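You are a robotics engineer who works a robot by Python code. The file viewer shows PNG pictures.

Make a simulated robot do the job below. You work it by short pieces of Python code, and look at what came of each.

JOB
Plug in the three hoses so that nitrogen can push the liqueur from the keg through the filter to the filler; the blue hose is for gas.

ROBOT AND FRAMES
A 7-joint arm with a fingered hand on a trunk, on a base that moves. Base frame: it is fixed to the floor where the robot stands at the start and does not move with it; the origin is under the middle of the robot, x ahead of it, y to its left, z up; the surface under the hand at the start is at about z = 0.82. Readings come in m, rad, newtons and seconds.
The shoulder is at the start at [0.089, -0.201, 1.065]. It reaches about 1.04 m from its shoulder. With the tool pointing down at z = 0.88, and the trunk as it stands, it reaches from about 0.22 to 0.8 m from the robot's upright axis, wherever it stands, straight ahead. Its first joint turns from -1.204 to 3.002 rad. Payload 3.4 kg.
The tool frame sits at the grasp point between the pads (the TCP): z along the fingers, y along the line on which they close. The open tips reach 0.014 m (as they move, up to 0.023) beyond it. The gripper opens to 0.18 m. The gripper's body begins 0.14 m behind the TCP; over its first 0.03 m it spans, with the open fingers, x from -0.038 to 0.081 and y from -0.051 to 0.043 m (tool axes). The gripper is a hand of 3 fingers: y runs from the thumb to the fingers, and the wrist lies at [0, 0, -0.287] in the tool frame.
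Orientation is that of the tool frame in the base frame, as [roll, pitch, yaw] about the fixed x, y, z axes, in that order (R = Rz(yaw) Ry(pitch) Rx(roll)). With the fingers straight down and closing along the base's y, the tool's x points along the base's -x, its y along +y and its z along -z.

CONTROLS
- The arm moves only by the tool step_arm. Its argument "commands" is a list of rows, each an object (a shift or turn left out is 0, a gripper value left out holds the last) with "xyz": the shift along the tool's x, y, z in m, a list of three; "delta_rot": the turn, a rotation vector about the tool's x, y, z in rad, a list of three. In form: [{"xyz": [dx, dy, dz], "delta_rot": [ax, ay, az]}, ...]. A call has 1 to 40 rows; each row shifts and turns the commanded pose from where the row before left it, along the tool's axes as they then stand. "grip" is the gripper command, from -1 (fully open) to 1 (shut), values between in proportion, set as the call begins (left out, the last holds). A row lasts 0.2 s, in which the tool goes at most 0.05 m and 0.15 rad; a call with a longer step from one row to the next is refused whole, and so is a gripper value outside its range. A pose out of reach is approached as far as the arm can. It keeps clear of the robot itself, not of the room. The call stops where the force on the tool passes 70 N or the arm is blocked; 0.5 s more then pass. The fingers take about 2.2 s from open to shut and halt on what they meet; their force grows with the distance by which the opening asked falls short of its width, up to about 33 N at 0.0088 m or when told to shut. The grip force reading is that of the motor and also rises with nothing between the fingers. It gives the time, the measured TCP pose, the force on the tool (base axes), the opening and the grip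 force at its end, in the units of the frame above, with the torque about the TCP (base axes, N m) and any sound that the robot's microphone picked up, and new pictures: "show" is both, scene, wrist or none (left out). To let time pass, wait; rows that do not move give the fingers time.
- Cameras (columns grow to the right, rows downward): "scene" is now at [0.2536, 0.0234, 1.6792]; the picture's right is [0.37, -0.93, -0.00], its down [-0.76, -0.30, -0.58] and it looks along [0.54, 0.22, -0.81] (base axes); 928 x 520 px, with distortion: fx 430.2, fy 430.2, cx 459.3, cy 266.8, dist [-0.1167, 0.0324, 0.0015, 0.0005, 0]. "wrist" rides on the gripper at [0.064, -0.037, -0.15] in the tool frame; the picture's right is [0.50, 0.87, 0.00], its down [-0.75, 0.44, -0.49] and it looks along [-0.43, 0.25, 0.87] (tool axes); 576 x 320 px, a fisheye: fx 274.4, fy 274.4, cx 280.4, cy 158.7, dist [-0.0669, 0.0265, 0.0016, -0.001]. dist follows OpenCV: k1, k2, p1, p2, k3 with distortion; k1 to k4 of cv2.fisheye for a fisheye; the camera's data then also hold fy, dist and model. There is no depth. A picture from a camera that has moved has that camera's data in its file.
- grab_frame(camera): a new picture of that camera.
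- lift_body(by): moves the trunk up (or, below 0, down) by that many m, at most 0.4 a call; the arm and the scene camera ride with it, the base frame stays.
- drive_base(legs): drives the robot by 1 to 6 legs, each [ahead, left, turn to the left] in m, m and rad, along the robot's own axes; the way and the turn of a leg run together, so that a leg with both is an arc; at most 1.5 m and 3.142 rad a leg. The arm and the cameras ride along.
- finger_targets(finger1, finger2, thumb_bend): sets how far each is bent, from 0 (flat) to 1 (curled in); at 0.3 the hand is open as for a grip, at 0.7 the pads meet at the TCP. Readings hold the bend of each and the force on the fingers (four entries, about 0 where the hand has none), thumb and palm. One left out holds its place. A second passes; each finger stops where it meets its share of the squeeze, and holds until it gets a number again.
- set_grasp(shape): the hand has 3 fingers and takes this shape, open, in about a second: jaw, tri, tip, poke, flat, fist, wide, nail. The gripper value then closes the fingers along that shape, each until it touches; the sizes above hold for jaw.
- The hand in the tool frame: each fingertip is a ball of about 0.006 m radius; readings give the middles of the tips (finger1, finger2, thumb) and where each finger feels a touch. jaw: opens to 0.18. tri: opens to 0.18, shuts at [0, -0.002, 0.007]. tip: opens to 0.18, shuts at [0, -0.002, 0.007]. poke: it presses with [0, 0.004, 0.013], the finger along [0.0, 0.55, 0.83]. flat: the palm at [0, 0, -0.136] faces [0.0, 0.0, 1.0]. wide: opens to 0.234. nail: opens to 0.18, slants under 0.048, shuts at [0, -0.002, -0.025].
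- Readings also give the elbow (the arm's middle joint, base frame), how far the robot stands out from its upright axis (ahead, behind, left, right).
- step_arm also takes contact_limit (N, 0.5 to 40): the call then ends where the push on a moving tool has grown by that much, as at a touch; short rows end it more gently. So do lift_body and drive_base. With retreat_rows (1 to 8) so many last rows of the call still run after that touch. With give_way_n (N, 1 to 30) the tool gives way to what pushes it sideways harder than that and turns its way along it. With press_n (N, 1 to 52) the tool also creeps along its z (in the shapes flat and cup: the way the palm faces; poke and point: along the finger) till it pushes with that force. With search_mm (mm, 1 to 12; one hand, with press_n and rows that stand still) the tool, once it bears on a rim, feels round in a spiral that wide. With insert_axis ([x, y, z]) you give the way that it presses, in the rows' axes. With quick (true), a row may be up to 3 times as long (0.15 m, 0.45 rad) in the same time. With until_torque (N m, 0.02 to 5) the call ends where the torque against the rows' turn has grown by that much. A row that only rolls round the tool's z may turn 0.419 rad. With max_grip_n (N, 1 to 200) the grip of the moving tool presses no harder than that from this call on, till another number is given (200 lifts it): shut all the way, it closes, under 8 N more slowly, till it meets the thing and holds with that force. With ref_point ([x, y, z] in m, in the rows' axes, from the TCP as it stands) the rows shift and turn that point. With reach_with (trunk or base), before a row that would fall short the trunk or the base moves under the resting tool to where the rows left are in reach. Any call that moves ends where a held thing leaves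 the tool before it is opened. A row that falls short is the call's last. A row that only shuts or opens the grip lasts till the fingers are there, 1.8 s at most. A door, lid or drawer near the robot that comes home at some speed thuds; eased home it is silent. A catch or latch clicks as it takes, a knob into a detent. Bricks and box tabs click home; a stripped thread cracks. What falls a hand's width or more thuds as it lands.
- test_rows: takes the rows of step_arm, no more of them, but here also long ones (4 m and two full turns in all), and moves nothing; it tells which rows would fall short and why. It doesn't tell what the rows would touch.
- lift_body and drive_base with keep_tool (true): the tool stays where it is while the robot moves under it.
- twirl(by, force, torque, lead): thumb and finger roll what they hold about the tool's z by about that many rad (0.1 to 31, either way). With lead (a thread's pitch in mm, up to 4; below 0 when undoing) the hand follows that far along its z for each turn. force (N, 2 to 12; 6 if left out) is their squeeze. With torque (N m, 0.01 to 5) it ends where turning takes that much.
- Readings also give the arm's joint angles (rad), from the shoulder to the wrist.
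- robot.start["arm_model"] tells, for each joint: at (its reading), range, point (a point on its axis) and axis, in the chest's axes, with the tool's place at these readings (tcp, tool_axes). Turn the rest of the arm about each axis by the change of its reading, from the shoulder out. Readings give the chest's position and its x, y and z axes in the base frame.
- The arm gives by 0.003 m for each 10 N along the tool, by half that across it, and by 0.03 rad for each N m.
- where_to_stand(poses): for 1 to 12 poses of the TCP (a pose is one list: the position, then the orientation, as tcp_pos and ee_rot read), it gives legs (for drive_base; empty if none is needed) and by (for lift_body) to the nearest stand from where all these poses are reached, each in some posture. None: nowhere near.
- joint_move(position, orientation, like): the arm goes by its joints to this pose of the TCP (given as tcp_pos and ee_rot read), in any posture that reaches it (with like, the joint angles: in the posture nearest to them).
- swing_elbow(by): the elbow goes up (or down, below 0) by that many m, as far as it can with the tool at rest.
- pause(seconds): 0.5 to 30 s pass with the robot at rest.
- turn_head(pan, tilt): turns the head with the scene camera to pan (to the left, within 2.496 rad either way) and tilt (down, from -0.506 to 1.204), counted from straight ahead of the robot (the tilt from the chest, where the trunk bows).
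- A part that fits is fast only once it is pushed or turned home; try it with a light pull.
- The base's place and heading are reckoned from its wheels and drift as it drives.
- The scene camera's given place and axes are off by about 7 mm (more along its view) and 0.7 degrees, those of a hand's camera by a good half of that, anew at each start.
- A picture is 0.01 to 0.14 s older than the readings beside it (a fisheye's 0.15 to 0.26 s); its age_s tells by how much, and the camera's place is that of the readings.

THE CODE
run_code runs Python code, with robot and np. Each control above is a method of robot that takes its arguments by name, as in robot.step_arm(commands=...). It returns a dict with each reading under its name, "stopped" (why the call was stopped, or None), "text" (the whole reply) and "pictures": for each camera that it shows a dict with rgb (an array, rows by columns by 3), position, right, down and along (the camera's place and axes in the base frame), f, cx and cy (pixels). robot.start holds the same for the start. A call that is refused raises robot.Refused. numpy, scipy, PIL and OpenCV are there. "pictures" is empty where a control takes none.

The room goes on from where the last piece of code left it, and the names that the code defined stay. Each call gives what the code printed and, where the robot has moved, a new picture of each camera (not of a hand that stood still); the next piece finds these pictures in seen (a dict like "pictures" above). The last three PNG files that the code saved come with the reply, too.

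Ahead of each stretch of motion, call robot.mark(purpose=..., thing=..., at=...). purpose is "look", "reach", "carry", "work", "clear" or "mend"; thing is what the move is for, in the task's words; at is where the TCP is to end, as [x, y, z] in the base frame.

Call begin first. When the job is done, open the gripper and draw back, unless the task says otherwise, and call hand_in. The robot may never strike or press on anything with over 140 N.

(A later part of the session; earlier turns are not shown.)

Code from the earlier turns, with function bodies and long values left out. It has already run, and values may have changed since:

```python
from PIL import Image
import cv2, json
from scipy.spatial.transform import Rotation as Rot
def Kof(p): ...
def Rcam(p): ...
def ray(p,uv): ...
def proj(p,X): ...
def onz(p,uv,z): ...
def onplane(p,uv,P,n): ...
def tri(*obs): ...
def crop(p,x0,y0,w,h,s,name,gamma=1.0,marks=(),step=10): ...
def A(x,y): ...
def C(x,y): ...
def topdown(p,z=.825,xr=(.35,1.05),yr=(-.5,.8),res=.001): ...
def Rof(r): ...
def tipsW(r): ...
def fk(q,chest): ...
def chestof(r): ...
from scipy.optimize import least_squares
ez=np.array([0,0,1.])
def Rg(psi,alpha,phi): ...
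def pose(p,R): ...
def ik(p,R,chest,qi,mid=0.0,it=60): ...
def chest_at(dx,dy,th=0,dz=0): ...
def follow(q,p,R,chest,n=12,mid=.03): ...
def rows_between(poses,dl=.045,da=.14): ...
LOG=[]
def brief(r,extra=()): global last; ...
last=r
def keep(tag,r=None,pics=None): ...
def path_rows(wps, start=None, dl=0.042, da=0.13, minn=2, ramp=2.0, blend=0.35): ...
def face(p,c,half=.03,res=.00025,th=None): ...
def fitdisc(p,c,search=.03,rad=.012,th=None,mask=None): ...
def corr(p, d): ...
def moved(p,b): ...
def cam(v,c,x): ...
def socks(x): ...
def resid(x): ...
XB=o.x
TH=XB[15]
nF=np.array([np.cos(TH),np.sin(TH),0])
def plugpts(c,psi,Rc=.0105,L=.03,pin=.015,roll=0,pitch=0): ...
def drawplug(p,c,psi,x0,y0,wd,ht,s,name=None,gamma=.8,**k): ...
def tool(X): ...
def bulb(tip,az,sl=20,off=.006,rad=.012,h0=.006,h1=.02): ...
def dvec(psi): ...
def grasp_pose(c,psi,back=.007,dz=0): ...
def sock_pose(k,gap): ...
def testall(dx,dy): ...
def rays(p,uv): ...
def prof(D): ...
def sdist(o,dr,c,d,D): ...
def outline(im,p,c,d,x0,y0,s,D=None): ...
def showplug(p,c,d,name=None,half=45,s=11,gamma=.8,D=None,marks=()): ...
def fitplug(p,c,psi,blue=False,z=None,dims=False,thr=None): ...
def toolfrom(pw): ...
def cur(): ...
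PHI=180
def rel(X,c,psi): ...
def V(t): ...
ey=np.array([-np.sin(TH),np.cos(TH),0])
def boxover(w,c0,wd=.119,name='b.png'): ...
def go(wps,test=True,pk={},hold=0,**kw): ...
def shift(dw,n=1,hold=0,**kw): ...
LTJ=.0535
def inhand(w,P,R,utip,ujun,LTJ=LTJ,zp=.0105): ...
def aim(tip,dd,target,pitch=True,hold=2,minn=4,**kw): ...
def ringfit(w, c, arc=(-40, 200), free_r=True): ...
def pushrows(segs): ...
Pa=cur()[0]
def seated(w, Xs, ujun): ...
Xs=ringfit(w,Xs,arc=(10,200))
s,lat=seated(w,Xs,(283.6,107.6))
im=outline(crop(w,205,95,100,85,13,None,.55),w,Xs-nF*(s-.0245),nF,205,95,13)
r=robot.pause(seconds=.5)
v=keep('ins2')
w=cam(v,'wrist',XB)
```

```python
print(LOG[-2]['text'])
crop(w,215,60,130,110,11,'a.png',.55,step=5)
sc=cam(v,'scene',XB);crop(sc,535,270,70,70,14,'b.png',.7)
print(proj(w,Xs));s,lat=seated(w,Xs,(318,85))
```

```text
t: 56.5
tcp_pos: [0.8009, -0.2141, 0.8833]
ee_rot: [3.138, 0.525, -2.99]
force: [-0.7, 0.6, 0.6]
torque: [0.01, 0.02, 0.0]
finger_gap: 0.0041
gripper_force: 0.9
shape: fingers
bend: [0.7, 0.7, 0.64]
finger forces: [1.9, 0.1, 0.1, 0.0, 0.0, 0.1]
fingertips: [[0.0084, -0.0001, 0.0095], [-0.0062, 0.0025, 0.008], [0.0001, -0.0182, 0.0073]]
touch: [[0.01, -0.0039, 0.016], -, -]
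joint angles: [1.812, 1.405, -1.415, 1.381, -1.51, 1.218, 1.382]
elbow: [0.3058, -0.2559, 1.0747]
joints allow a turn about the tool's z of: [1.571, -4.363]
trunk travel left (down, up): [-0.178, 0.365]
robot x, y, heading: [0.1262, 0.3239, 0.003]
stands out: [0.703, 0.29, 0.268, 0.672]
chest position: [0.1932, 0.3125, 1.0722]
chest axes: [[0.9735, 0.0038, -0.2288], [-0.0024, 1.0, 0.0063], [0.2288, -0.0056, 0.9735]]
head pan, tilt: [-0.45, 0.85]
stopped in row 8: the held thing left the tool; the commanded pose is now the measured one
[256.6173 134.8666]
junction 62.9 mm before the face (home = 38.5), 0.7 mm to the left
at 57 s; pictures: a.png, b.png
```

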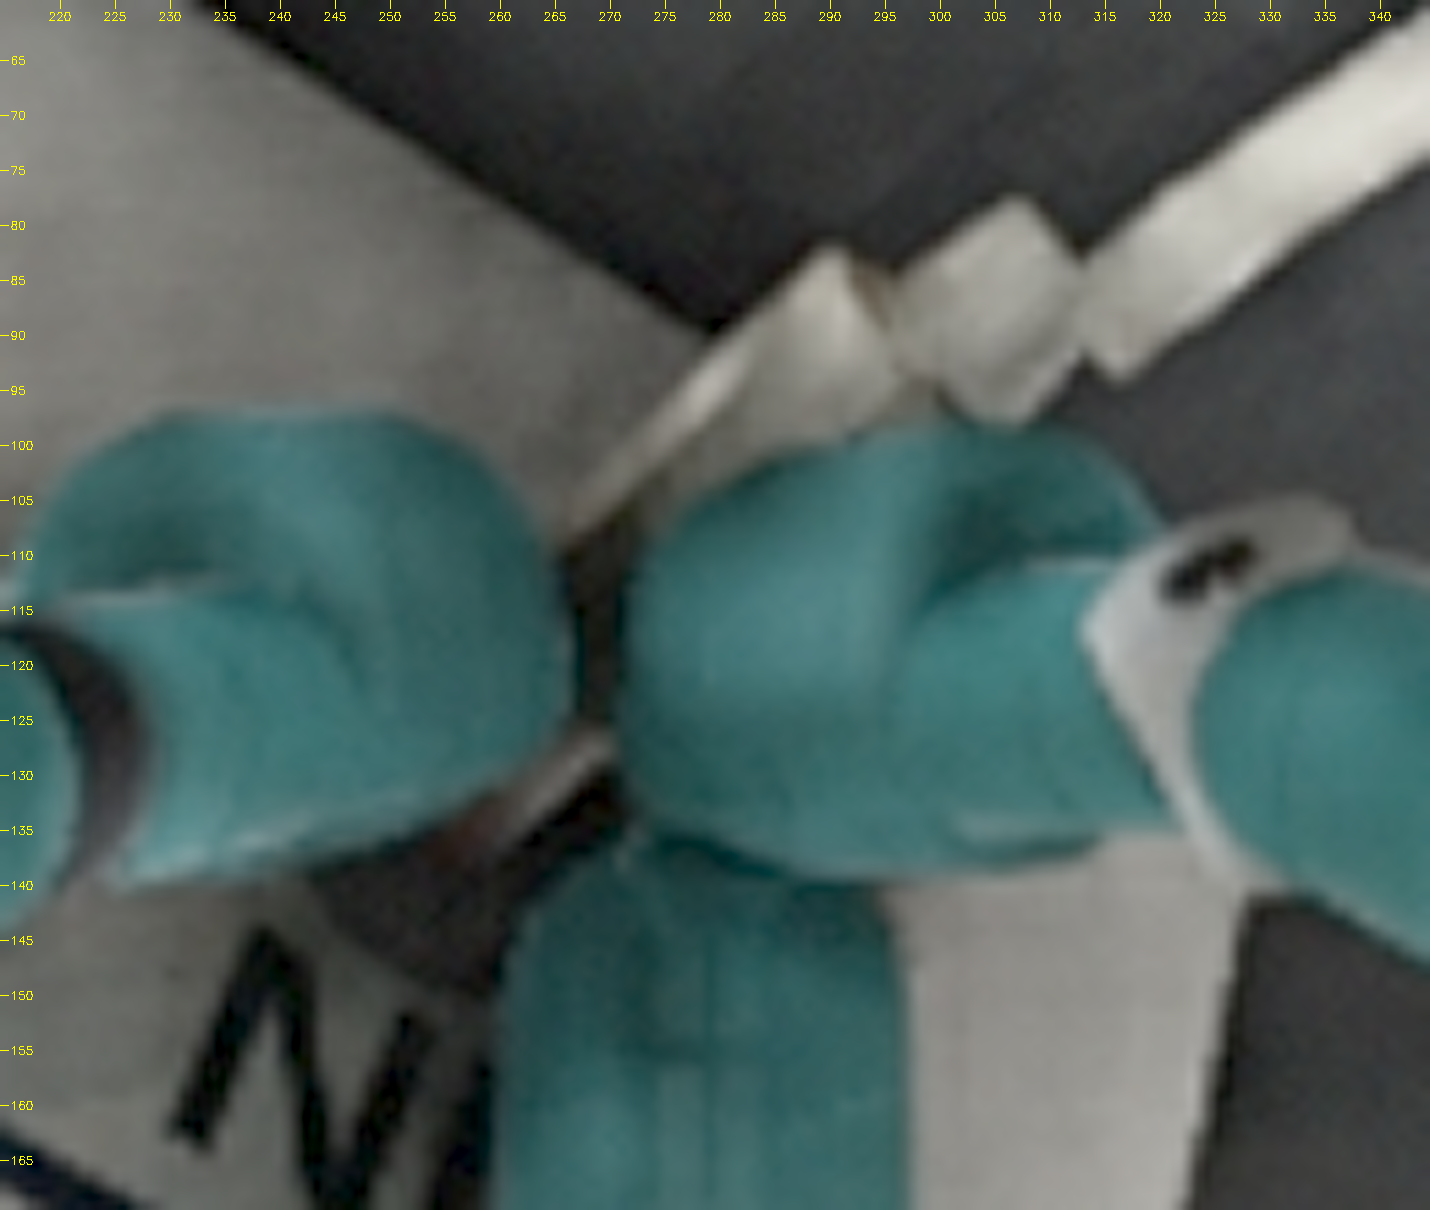

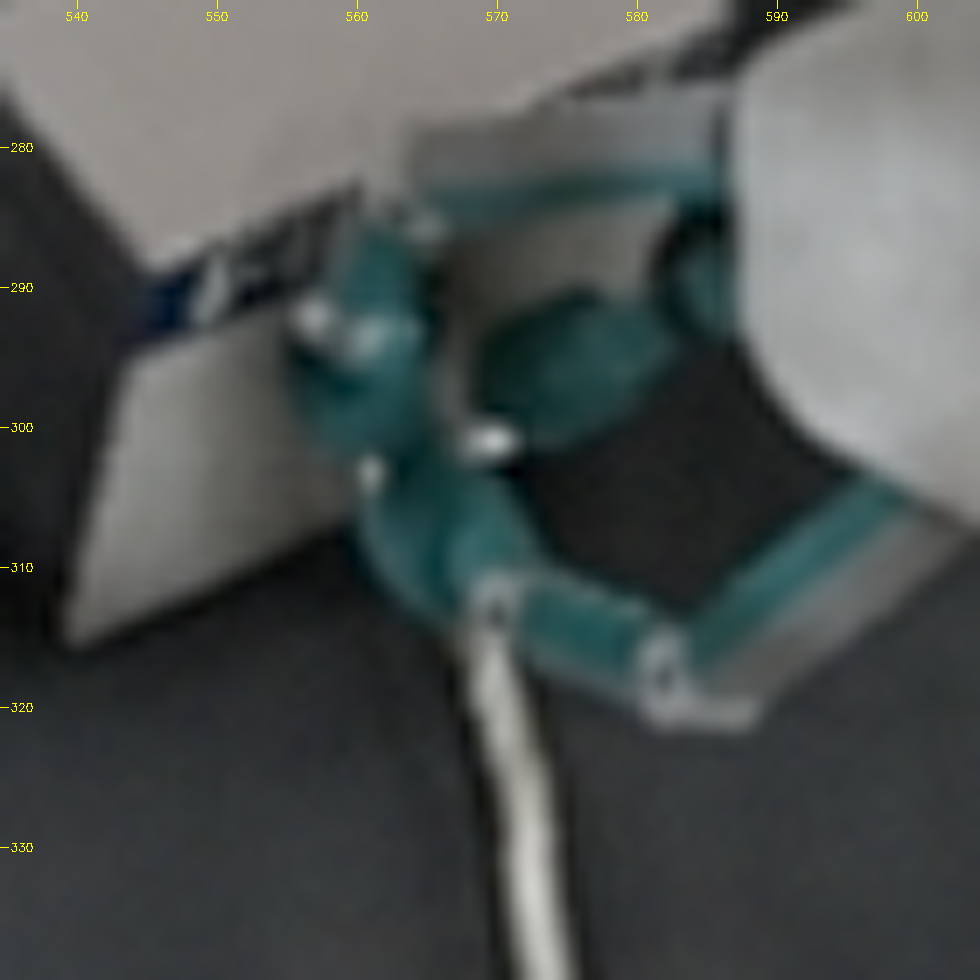

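```python
r=robot.pause(seconds=.7);brief(r);print(r['text'][-200:])
v=keep('ins3');w=cam(v,'wrist',XB)
crop(w,215,20,170,150,8,'a.png',.55,step=10)
sc=cam(v,'scene',XB);crop(sc,535,270,70,70,14,'b.png',.7);pass
```

```text
{'stopped': None, 't': 57.7, 'tcp_pos': [0.8003, -0.2146, 0.8839], 'ee_rot': [3.138, 0.523, -2.991], 'force': [-0.3, 0.2, 0.4], 'torque': [0.04, 0.01, 0.0], 'finger_gap': 0.0043, 'gripper_force': 0.8, 'bend': [0.7, 0.7, 0.66], 'finger forces': [1.1, 0.0, 0.0, 0.0, 0.0, 0.0], 'fingertips': [[0.0059, 0.0028, 0.0081], [-0.0062, 0.0025, 0.008], [-0.0001, -0.0146, 0.0065]], 'joint angles': [1.812, 1.405, -1.415, 1.381, -1.51, 1.218, 1.382]}
  + mean force [-0.17, 0.25, -0.07]
  + touch [[0.0065, 0.0003, 0.0136], None, None]
tands out: [0.702, 0.29, 0.268, 0.672]
chest position: [0.1931, 0.3124, 1.0722]
chest axes: [[0.9734, 0.0037, -0.2289], [-0.0023, 1.0, 0.0064], [0.2289, -0.0057, 0.9734]]
head pan, tilt: [-0.45, 0.85]
at 58 s; pictures: scene, wrist, a.png, b.png
```

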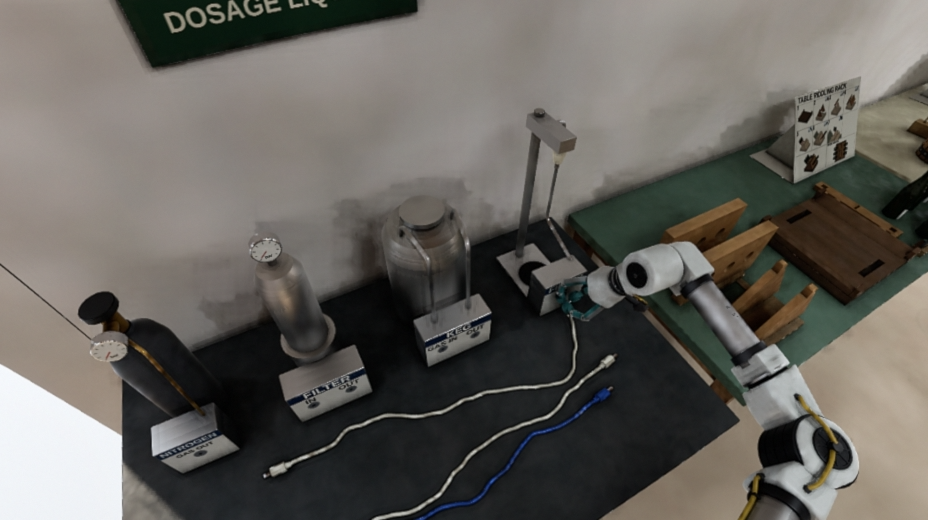

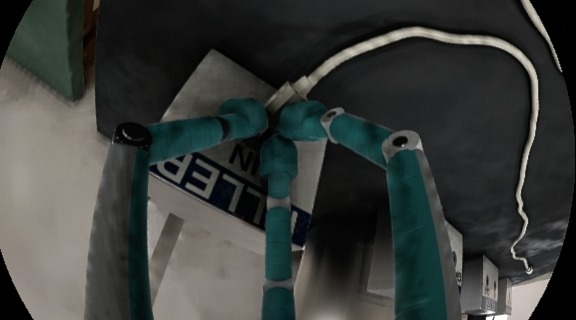

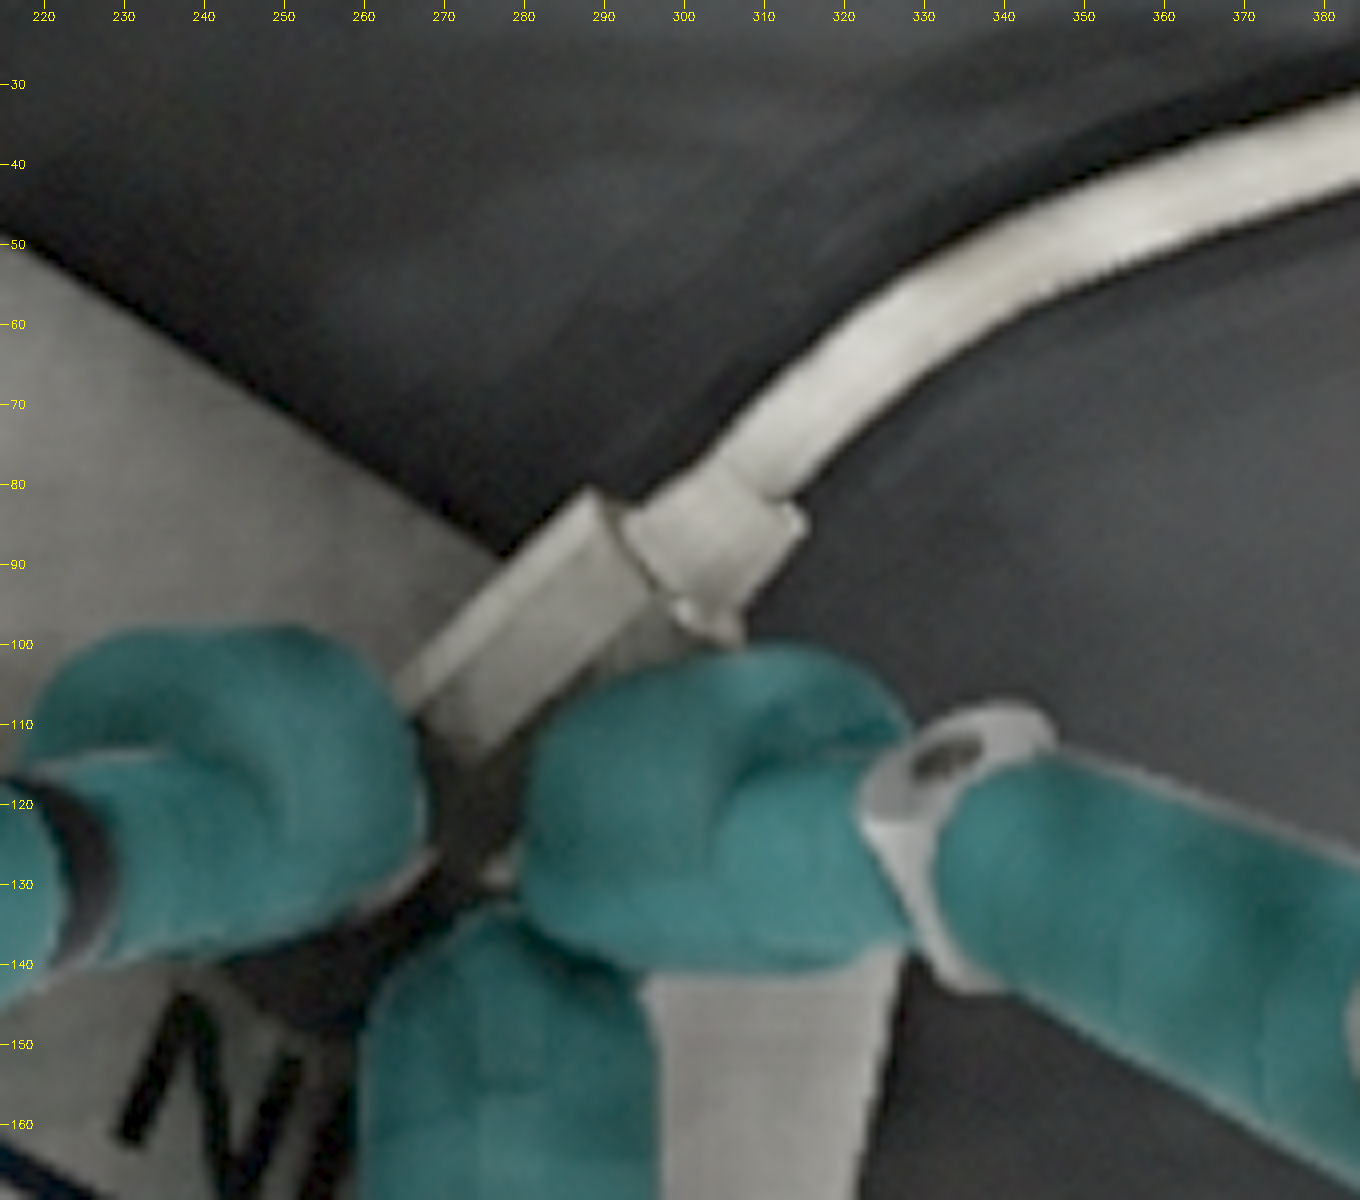

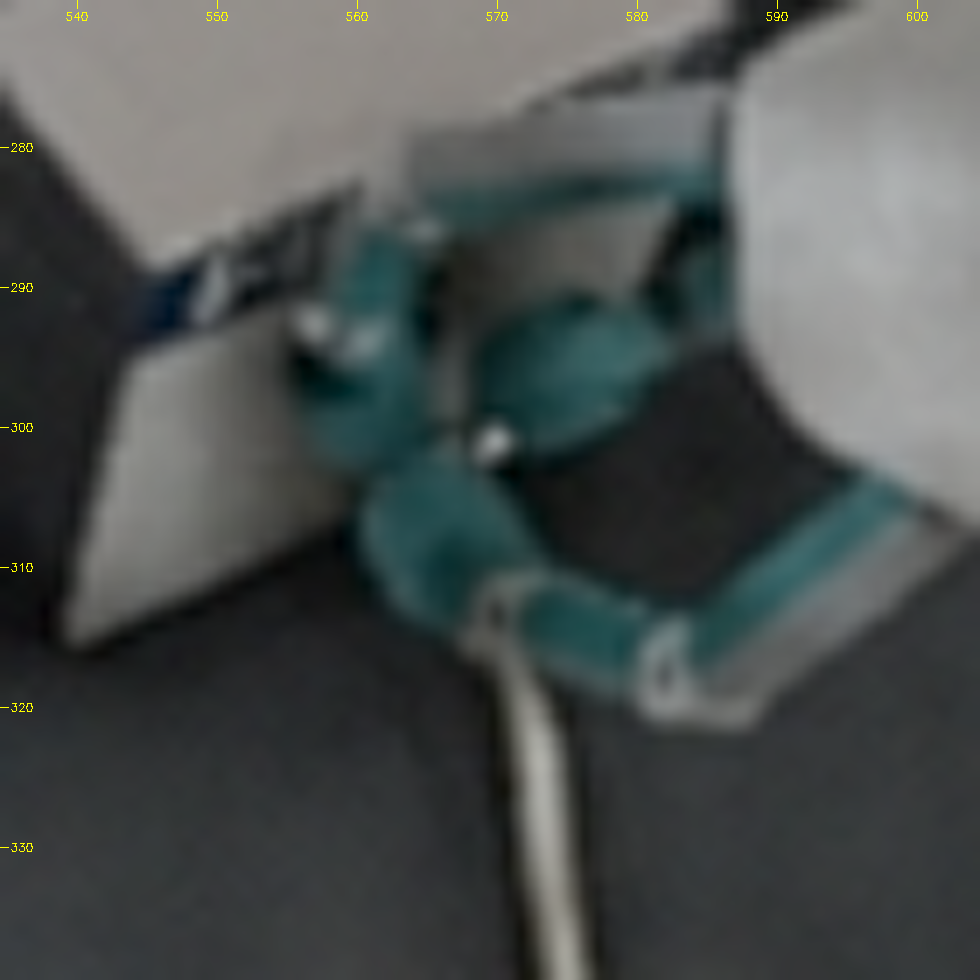

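```python
def stretch(p,x0,y0,wd,ht,s,hi=90,marks=()):
    q={'rgb':np.clip(p['rgb'].astype(float)*255/hi,0,255).astype(np.uint8)};return crop(q,x0,y0,wd,ht,s,None,.8,marks,step=5)
cs=[]
for t in('pre2','pre3','ins1','ins2','ins3'):
    ww=cam(V(t),'wrist',XB);u=proj(ww,Xs);cs.append(stretch(ww,u[0]-20,u[1]-22,42,42,15,marks=[u]))
cs.append(cs[0]*0)
Image.fromarray(np.vstack([np.hstack(cs[:3]),np.hstack(cs[3:])])).save('a.png')
o,d=ray(w,(308,79.5));P,R=cur()
for dep in(0,.002,.004,.006):
    tp=Xs+nF*dep;b=(tp-o)@d;disc=LTJ**2-(np.linalg.norm(tp-o)**2-b*b)
    for sg in(-1,1):
        if disc>0:
            J=o+d*(b+sg*np.sqrt(disc));a=(tp-J)/LTJ;print(dep,sg,J,'pitch',np.degrees(np.arcsin(a[2])).round(1),'yaw',np.degrees(np.arctan2(a[1],a[0])-TH).round(1))
    print(disc)
print('touch',P+R@np.array(last['touch'][0]),'tips',P+np.array(last['fingertips'])@R.T,Xs)
```

```text
0 -1 [ 0.775  -0.2217  0.8568] pitch 17.4 yaw -1.7
0 1 [ 0.7937 -0.2121  0.8313] pitch 50.9 yaw -18.3
0.0002735899120955526
0.002 -1 [ 0.7792 -0.2195  0.851 ] pitch 24.0 yaw -4.2
0.002 1 [ 0.7908 -0.2136  0.8352] pitch 44.6 yaw -14.0
0.0001048541289581542
-6.924000715588215e-05
-0.00024869249624655644
touch [ 0.8027 -0.2148  0.8675] tips [[ 0.8001 -0.2126  0.8726]
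 [ 0.8104 -0.2114  0.8787]
 [ 0.8071 -0.2292  0.8769]] [ 0.826  -0.2219  0.8728]
at 59 s; pictures: a.png
```

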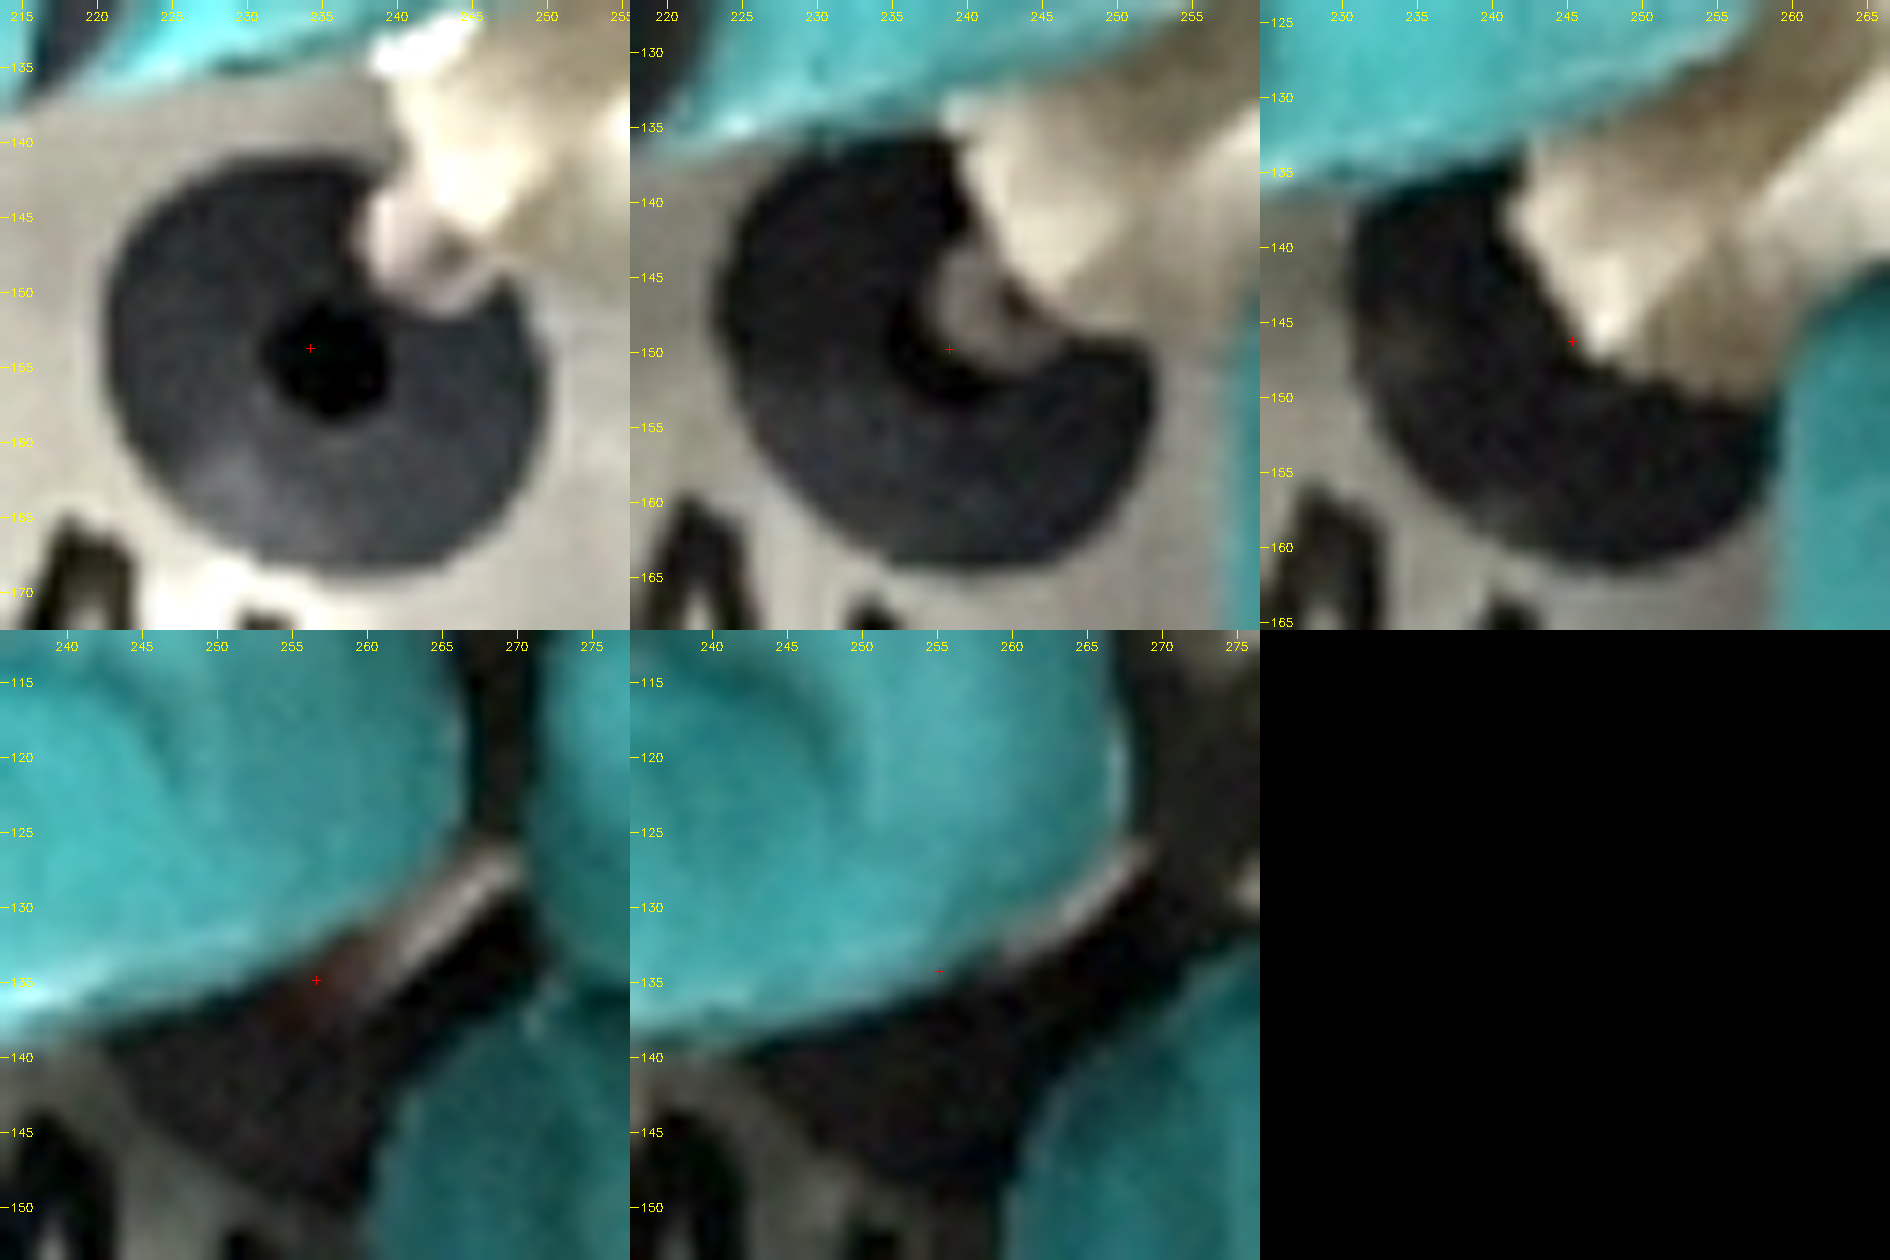

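```python
robot.mark(purpose='mend',thing='white hose plug at FILLER IN',at=[.785,-.208,.895])
r=robot.finger_targets(thumb_bend=.555);brief(r)
P,R=cur()
r=go([(P+[-.018,.008,.014],Rg(np.degrees(TH),38,PHI))],pk=dict(minn=5,da=.07),hold=3)
v=keep('ret1');w=cam(v,'wrist',XB)
crop(w,200,30,170,150,8,'a.png',.55,step=10)
sc=cam(v,'scene',XB);crop(sc,535,270,70,70,14,'b.png',.7);pass
```

```text
{'stopped': None, 't': 60.1, 'tcp_pos': [0.8004, -0.2148, 0.8838], 'ee_rot': [3.138, 0.523, -2.991], 'force': [-0.5, 0.6, 0.2], 'torque': [-0.01, -0.03, -0.01], 'finger_gap': 0.028, 'gripper_force': 0.2, 'bend': [0.7, 0.7, 0.55], 'finger forces': [0.8, 0.0, 0.1, 0.0, 0.1, 0.0], 'fingertips': [[0.0054, 0.0023, 0.0074], [-0.0062, 0.0025, 0.008], [0.0003, -0.0398, 0.0072]], 'joint angles': [1.812, 1.405, -1.415, 1.381, -1.51, 1.216, 1.382]}
  + mean force [-0.05, 0.36, 0.58]
  + touch [[0.0044, 0.0011, 0.0117], None, None]
{'stopped': None, 't': 61.9, 'tcp_pos': [0.7838, -0.2084, 0.8967], 'ee_rot': [-3.137, 0.66, -3.12], 'force': [0.0, -0.8, -0.2], 'torque': [0.0, -0.01, -0.01], 'finger_gap': 0.0289, 'gripper_force': 0.1, 'bend': [0.7, 0.7, 0.55], 'finger forces': [0.1, 0.0, 0.1, 0.0, 0.0, 0.0], 'fingertips': [[0.0064, 0.0039, 0.0073], [-0.0062, 0.0025, 0.008], [0.0003, -0.0398, 0.0072]], 'joint angles': [1.798, 1.532, -1.401, 1.606, -1.613, 1.079, 1.634]}
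  + mean force [-0.07, 0.44, 0.25]
  + joints allow a turn about the tool's z of [1.396, -4.538]
rows 5 err mm [ 0.2518 -1.1425  0.0728] deg [-0.2119  0.1798 -0.4099]
at 62 s; pictures: scene, wrist, a.png, b.png
```

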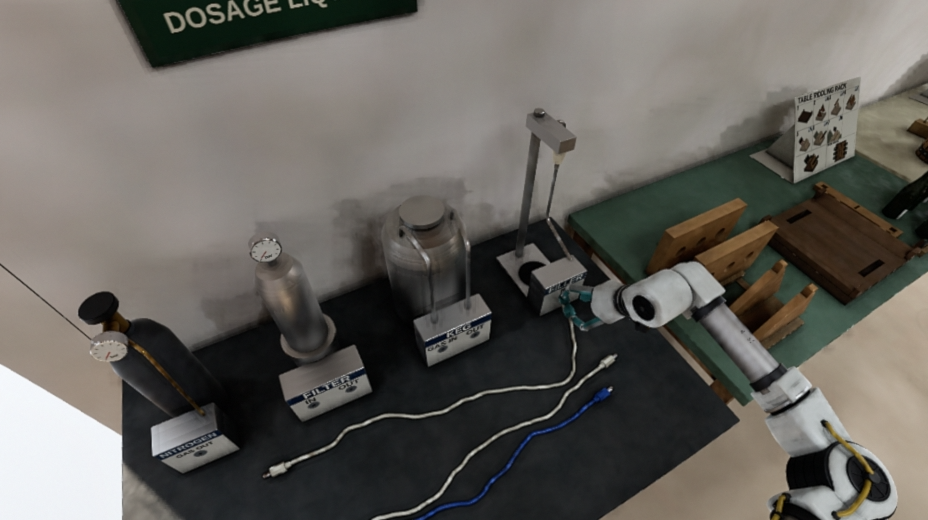

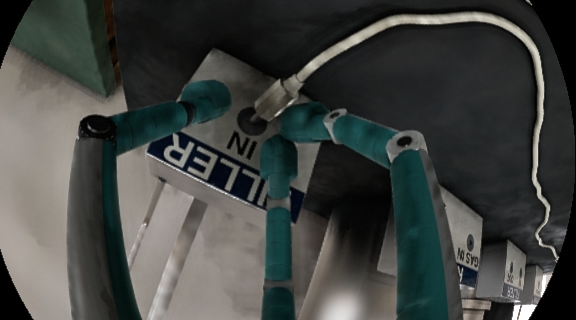

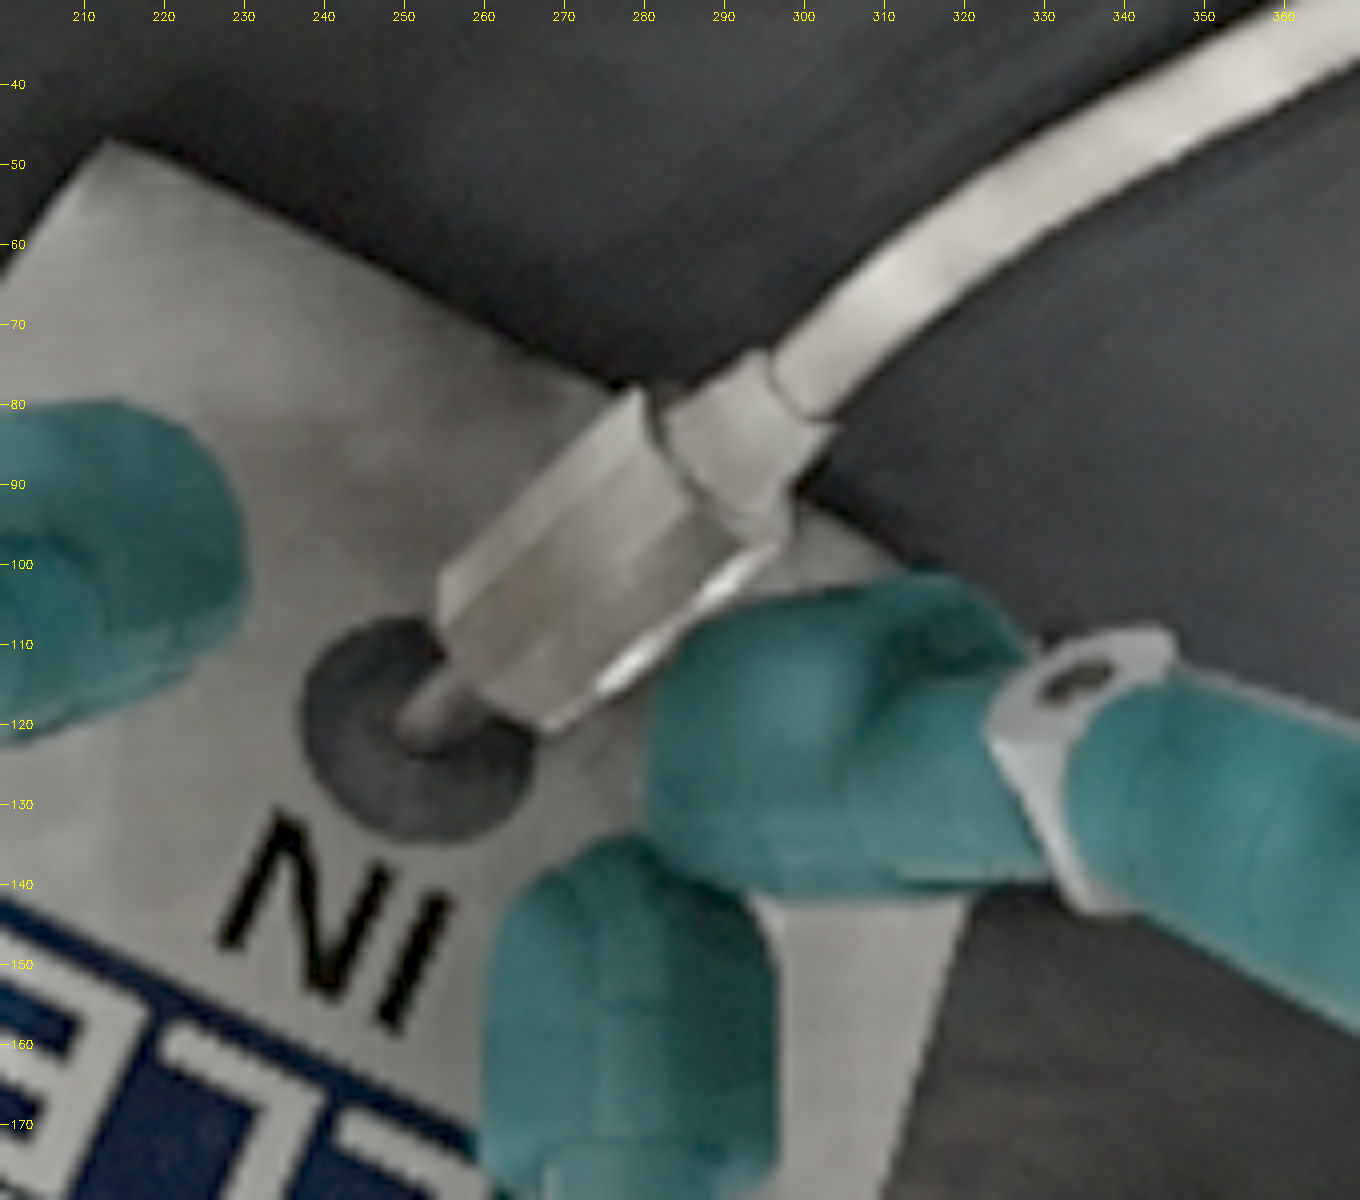

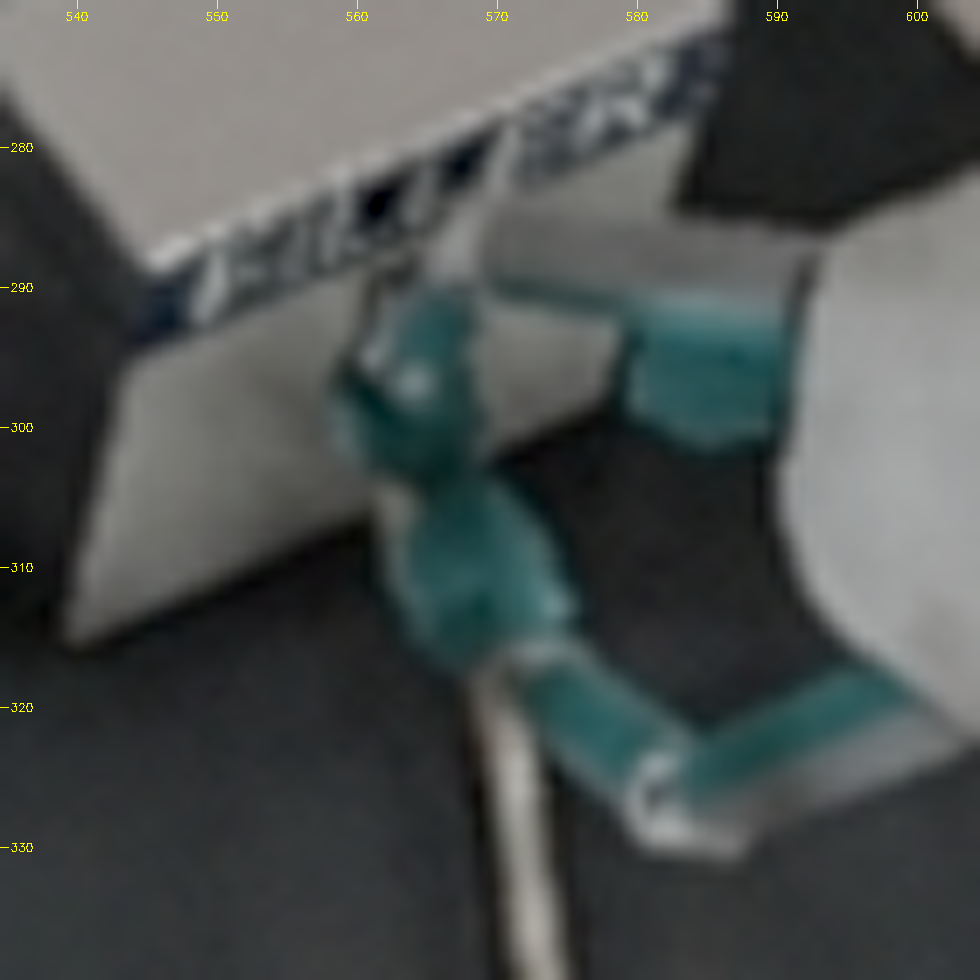

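```python
Xs=ringfit(w,Xs,arc=(-30,230));print(Xs)
def axisfit(w,Xs,ujun,urear,ufront,x0=(4,15,0)):
    def pts(x):
        d=Rot.from_euler('yz',[-x[1],x[2]+np.degrees(TH)],degrees=True).apply([1,0,0]);tp=Xs+d*x[0]*1e-3
        return tp,d
    def f(x):
        tp,d=pts(x);return (proj(w,[tp-d*.054,tp-d*.043,tp-d*.015])-np.array([ujun,urear,ufront])).ravel()
    o=least_squares(f,x0);print('depth,pitch,yaw',o.x,'res',o.fun);return pts(o.x)
tp,dd=axisfit(w,Xs,(300.3,77.5),(288.5,88.3),(261,111.5))
showplug(w,tp-dd*.029,dd,'a.png',half=45,s=12,gamma=.55)
w3=cam(V('ins3'),'wrist',XB);showplug(w3,tp-dd*.029,dd,'b.png',half=45,s=9,gamma=.55)
print(tri((w,(300.3,77.5)),(w3,(308,79.5))),tp-dd*.054)
```

```text
ring [ 0.8756 -1.0956 11.9197] 44 inl 36 px [251.9295 120.843 ]
[ 0.826  -0.2228  0.8717]
depth,pitch,yaw [  4.286   28.7025 -16.87  ] res [-0.2571  0.3331  0.1336 -0.5195  0.4908  0.5716]
(array([ 0.79  , -0.2119,  0.8392]), array([0.0032, 0.0032])) [ 0.784  -0.2112  0.8478]
at 62 s; pictures: a.png, b.png
```

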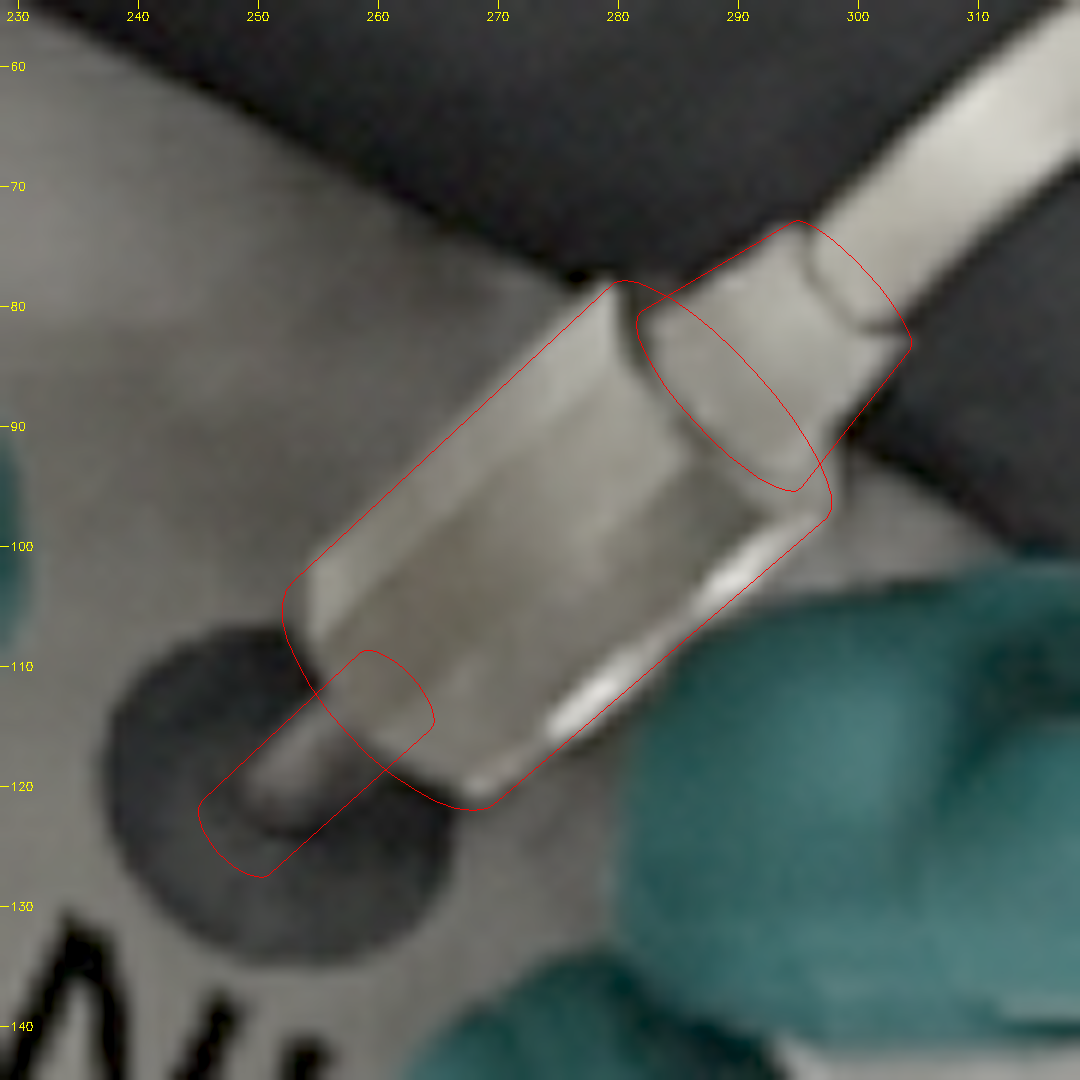

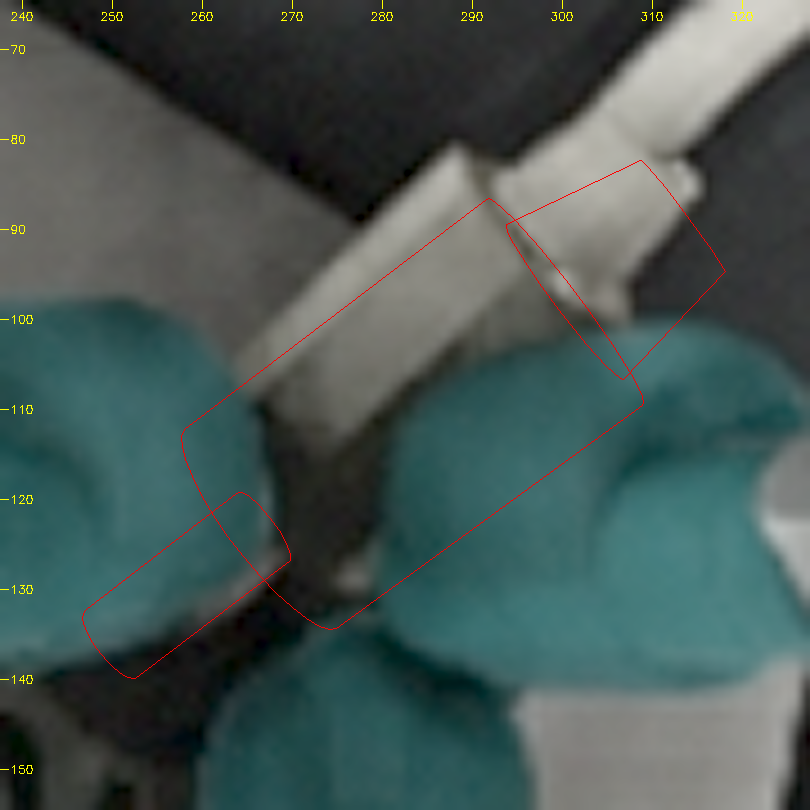

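```python
cs=[]
for t in('lift3','pre2','pre3','ins1'):
    ww=cam(V(t),'wrist',XB);im=stretch(ww,228,98,66,60,14,hi=170,marks=[proj(ww,np.array([.826,-.222,.8728]))] if t!='lift3' else [])
    for x in range(230,294,10): cv2.line(im,(int((x-228+.5)*14),0),(int((x-228+.5)*14),im.shape[0]),(0,160,255),1)
    for y in range(100,158,10): cv2.line(im,(0,int((y-98+.5)*14)),(im.shape[1],int((y-98+.5)*14)),(0,160,255),1)
    cs.append(im)
Image.fromarray(np.vstack([np.hstack(cs[:2]),np.hstack(cs[2:])])).save('a.png')
```

```text
at 62 s; pictures: a.png
```

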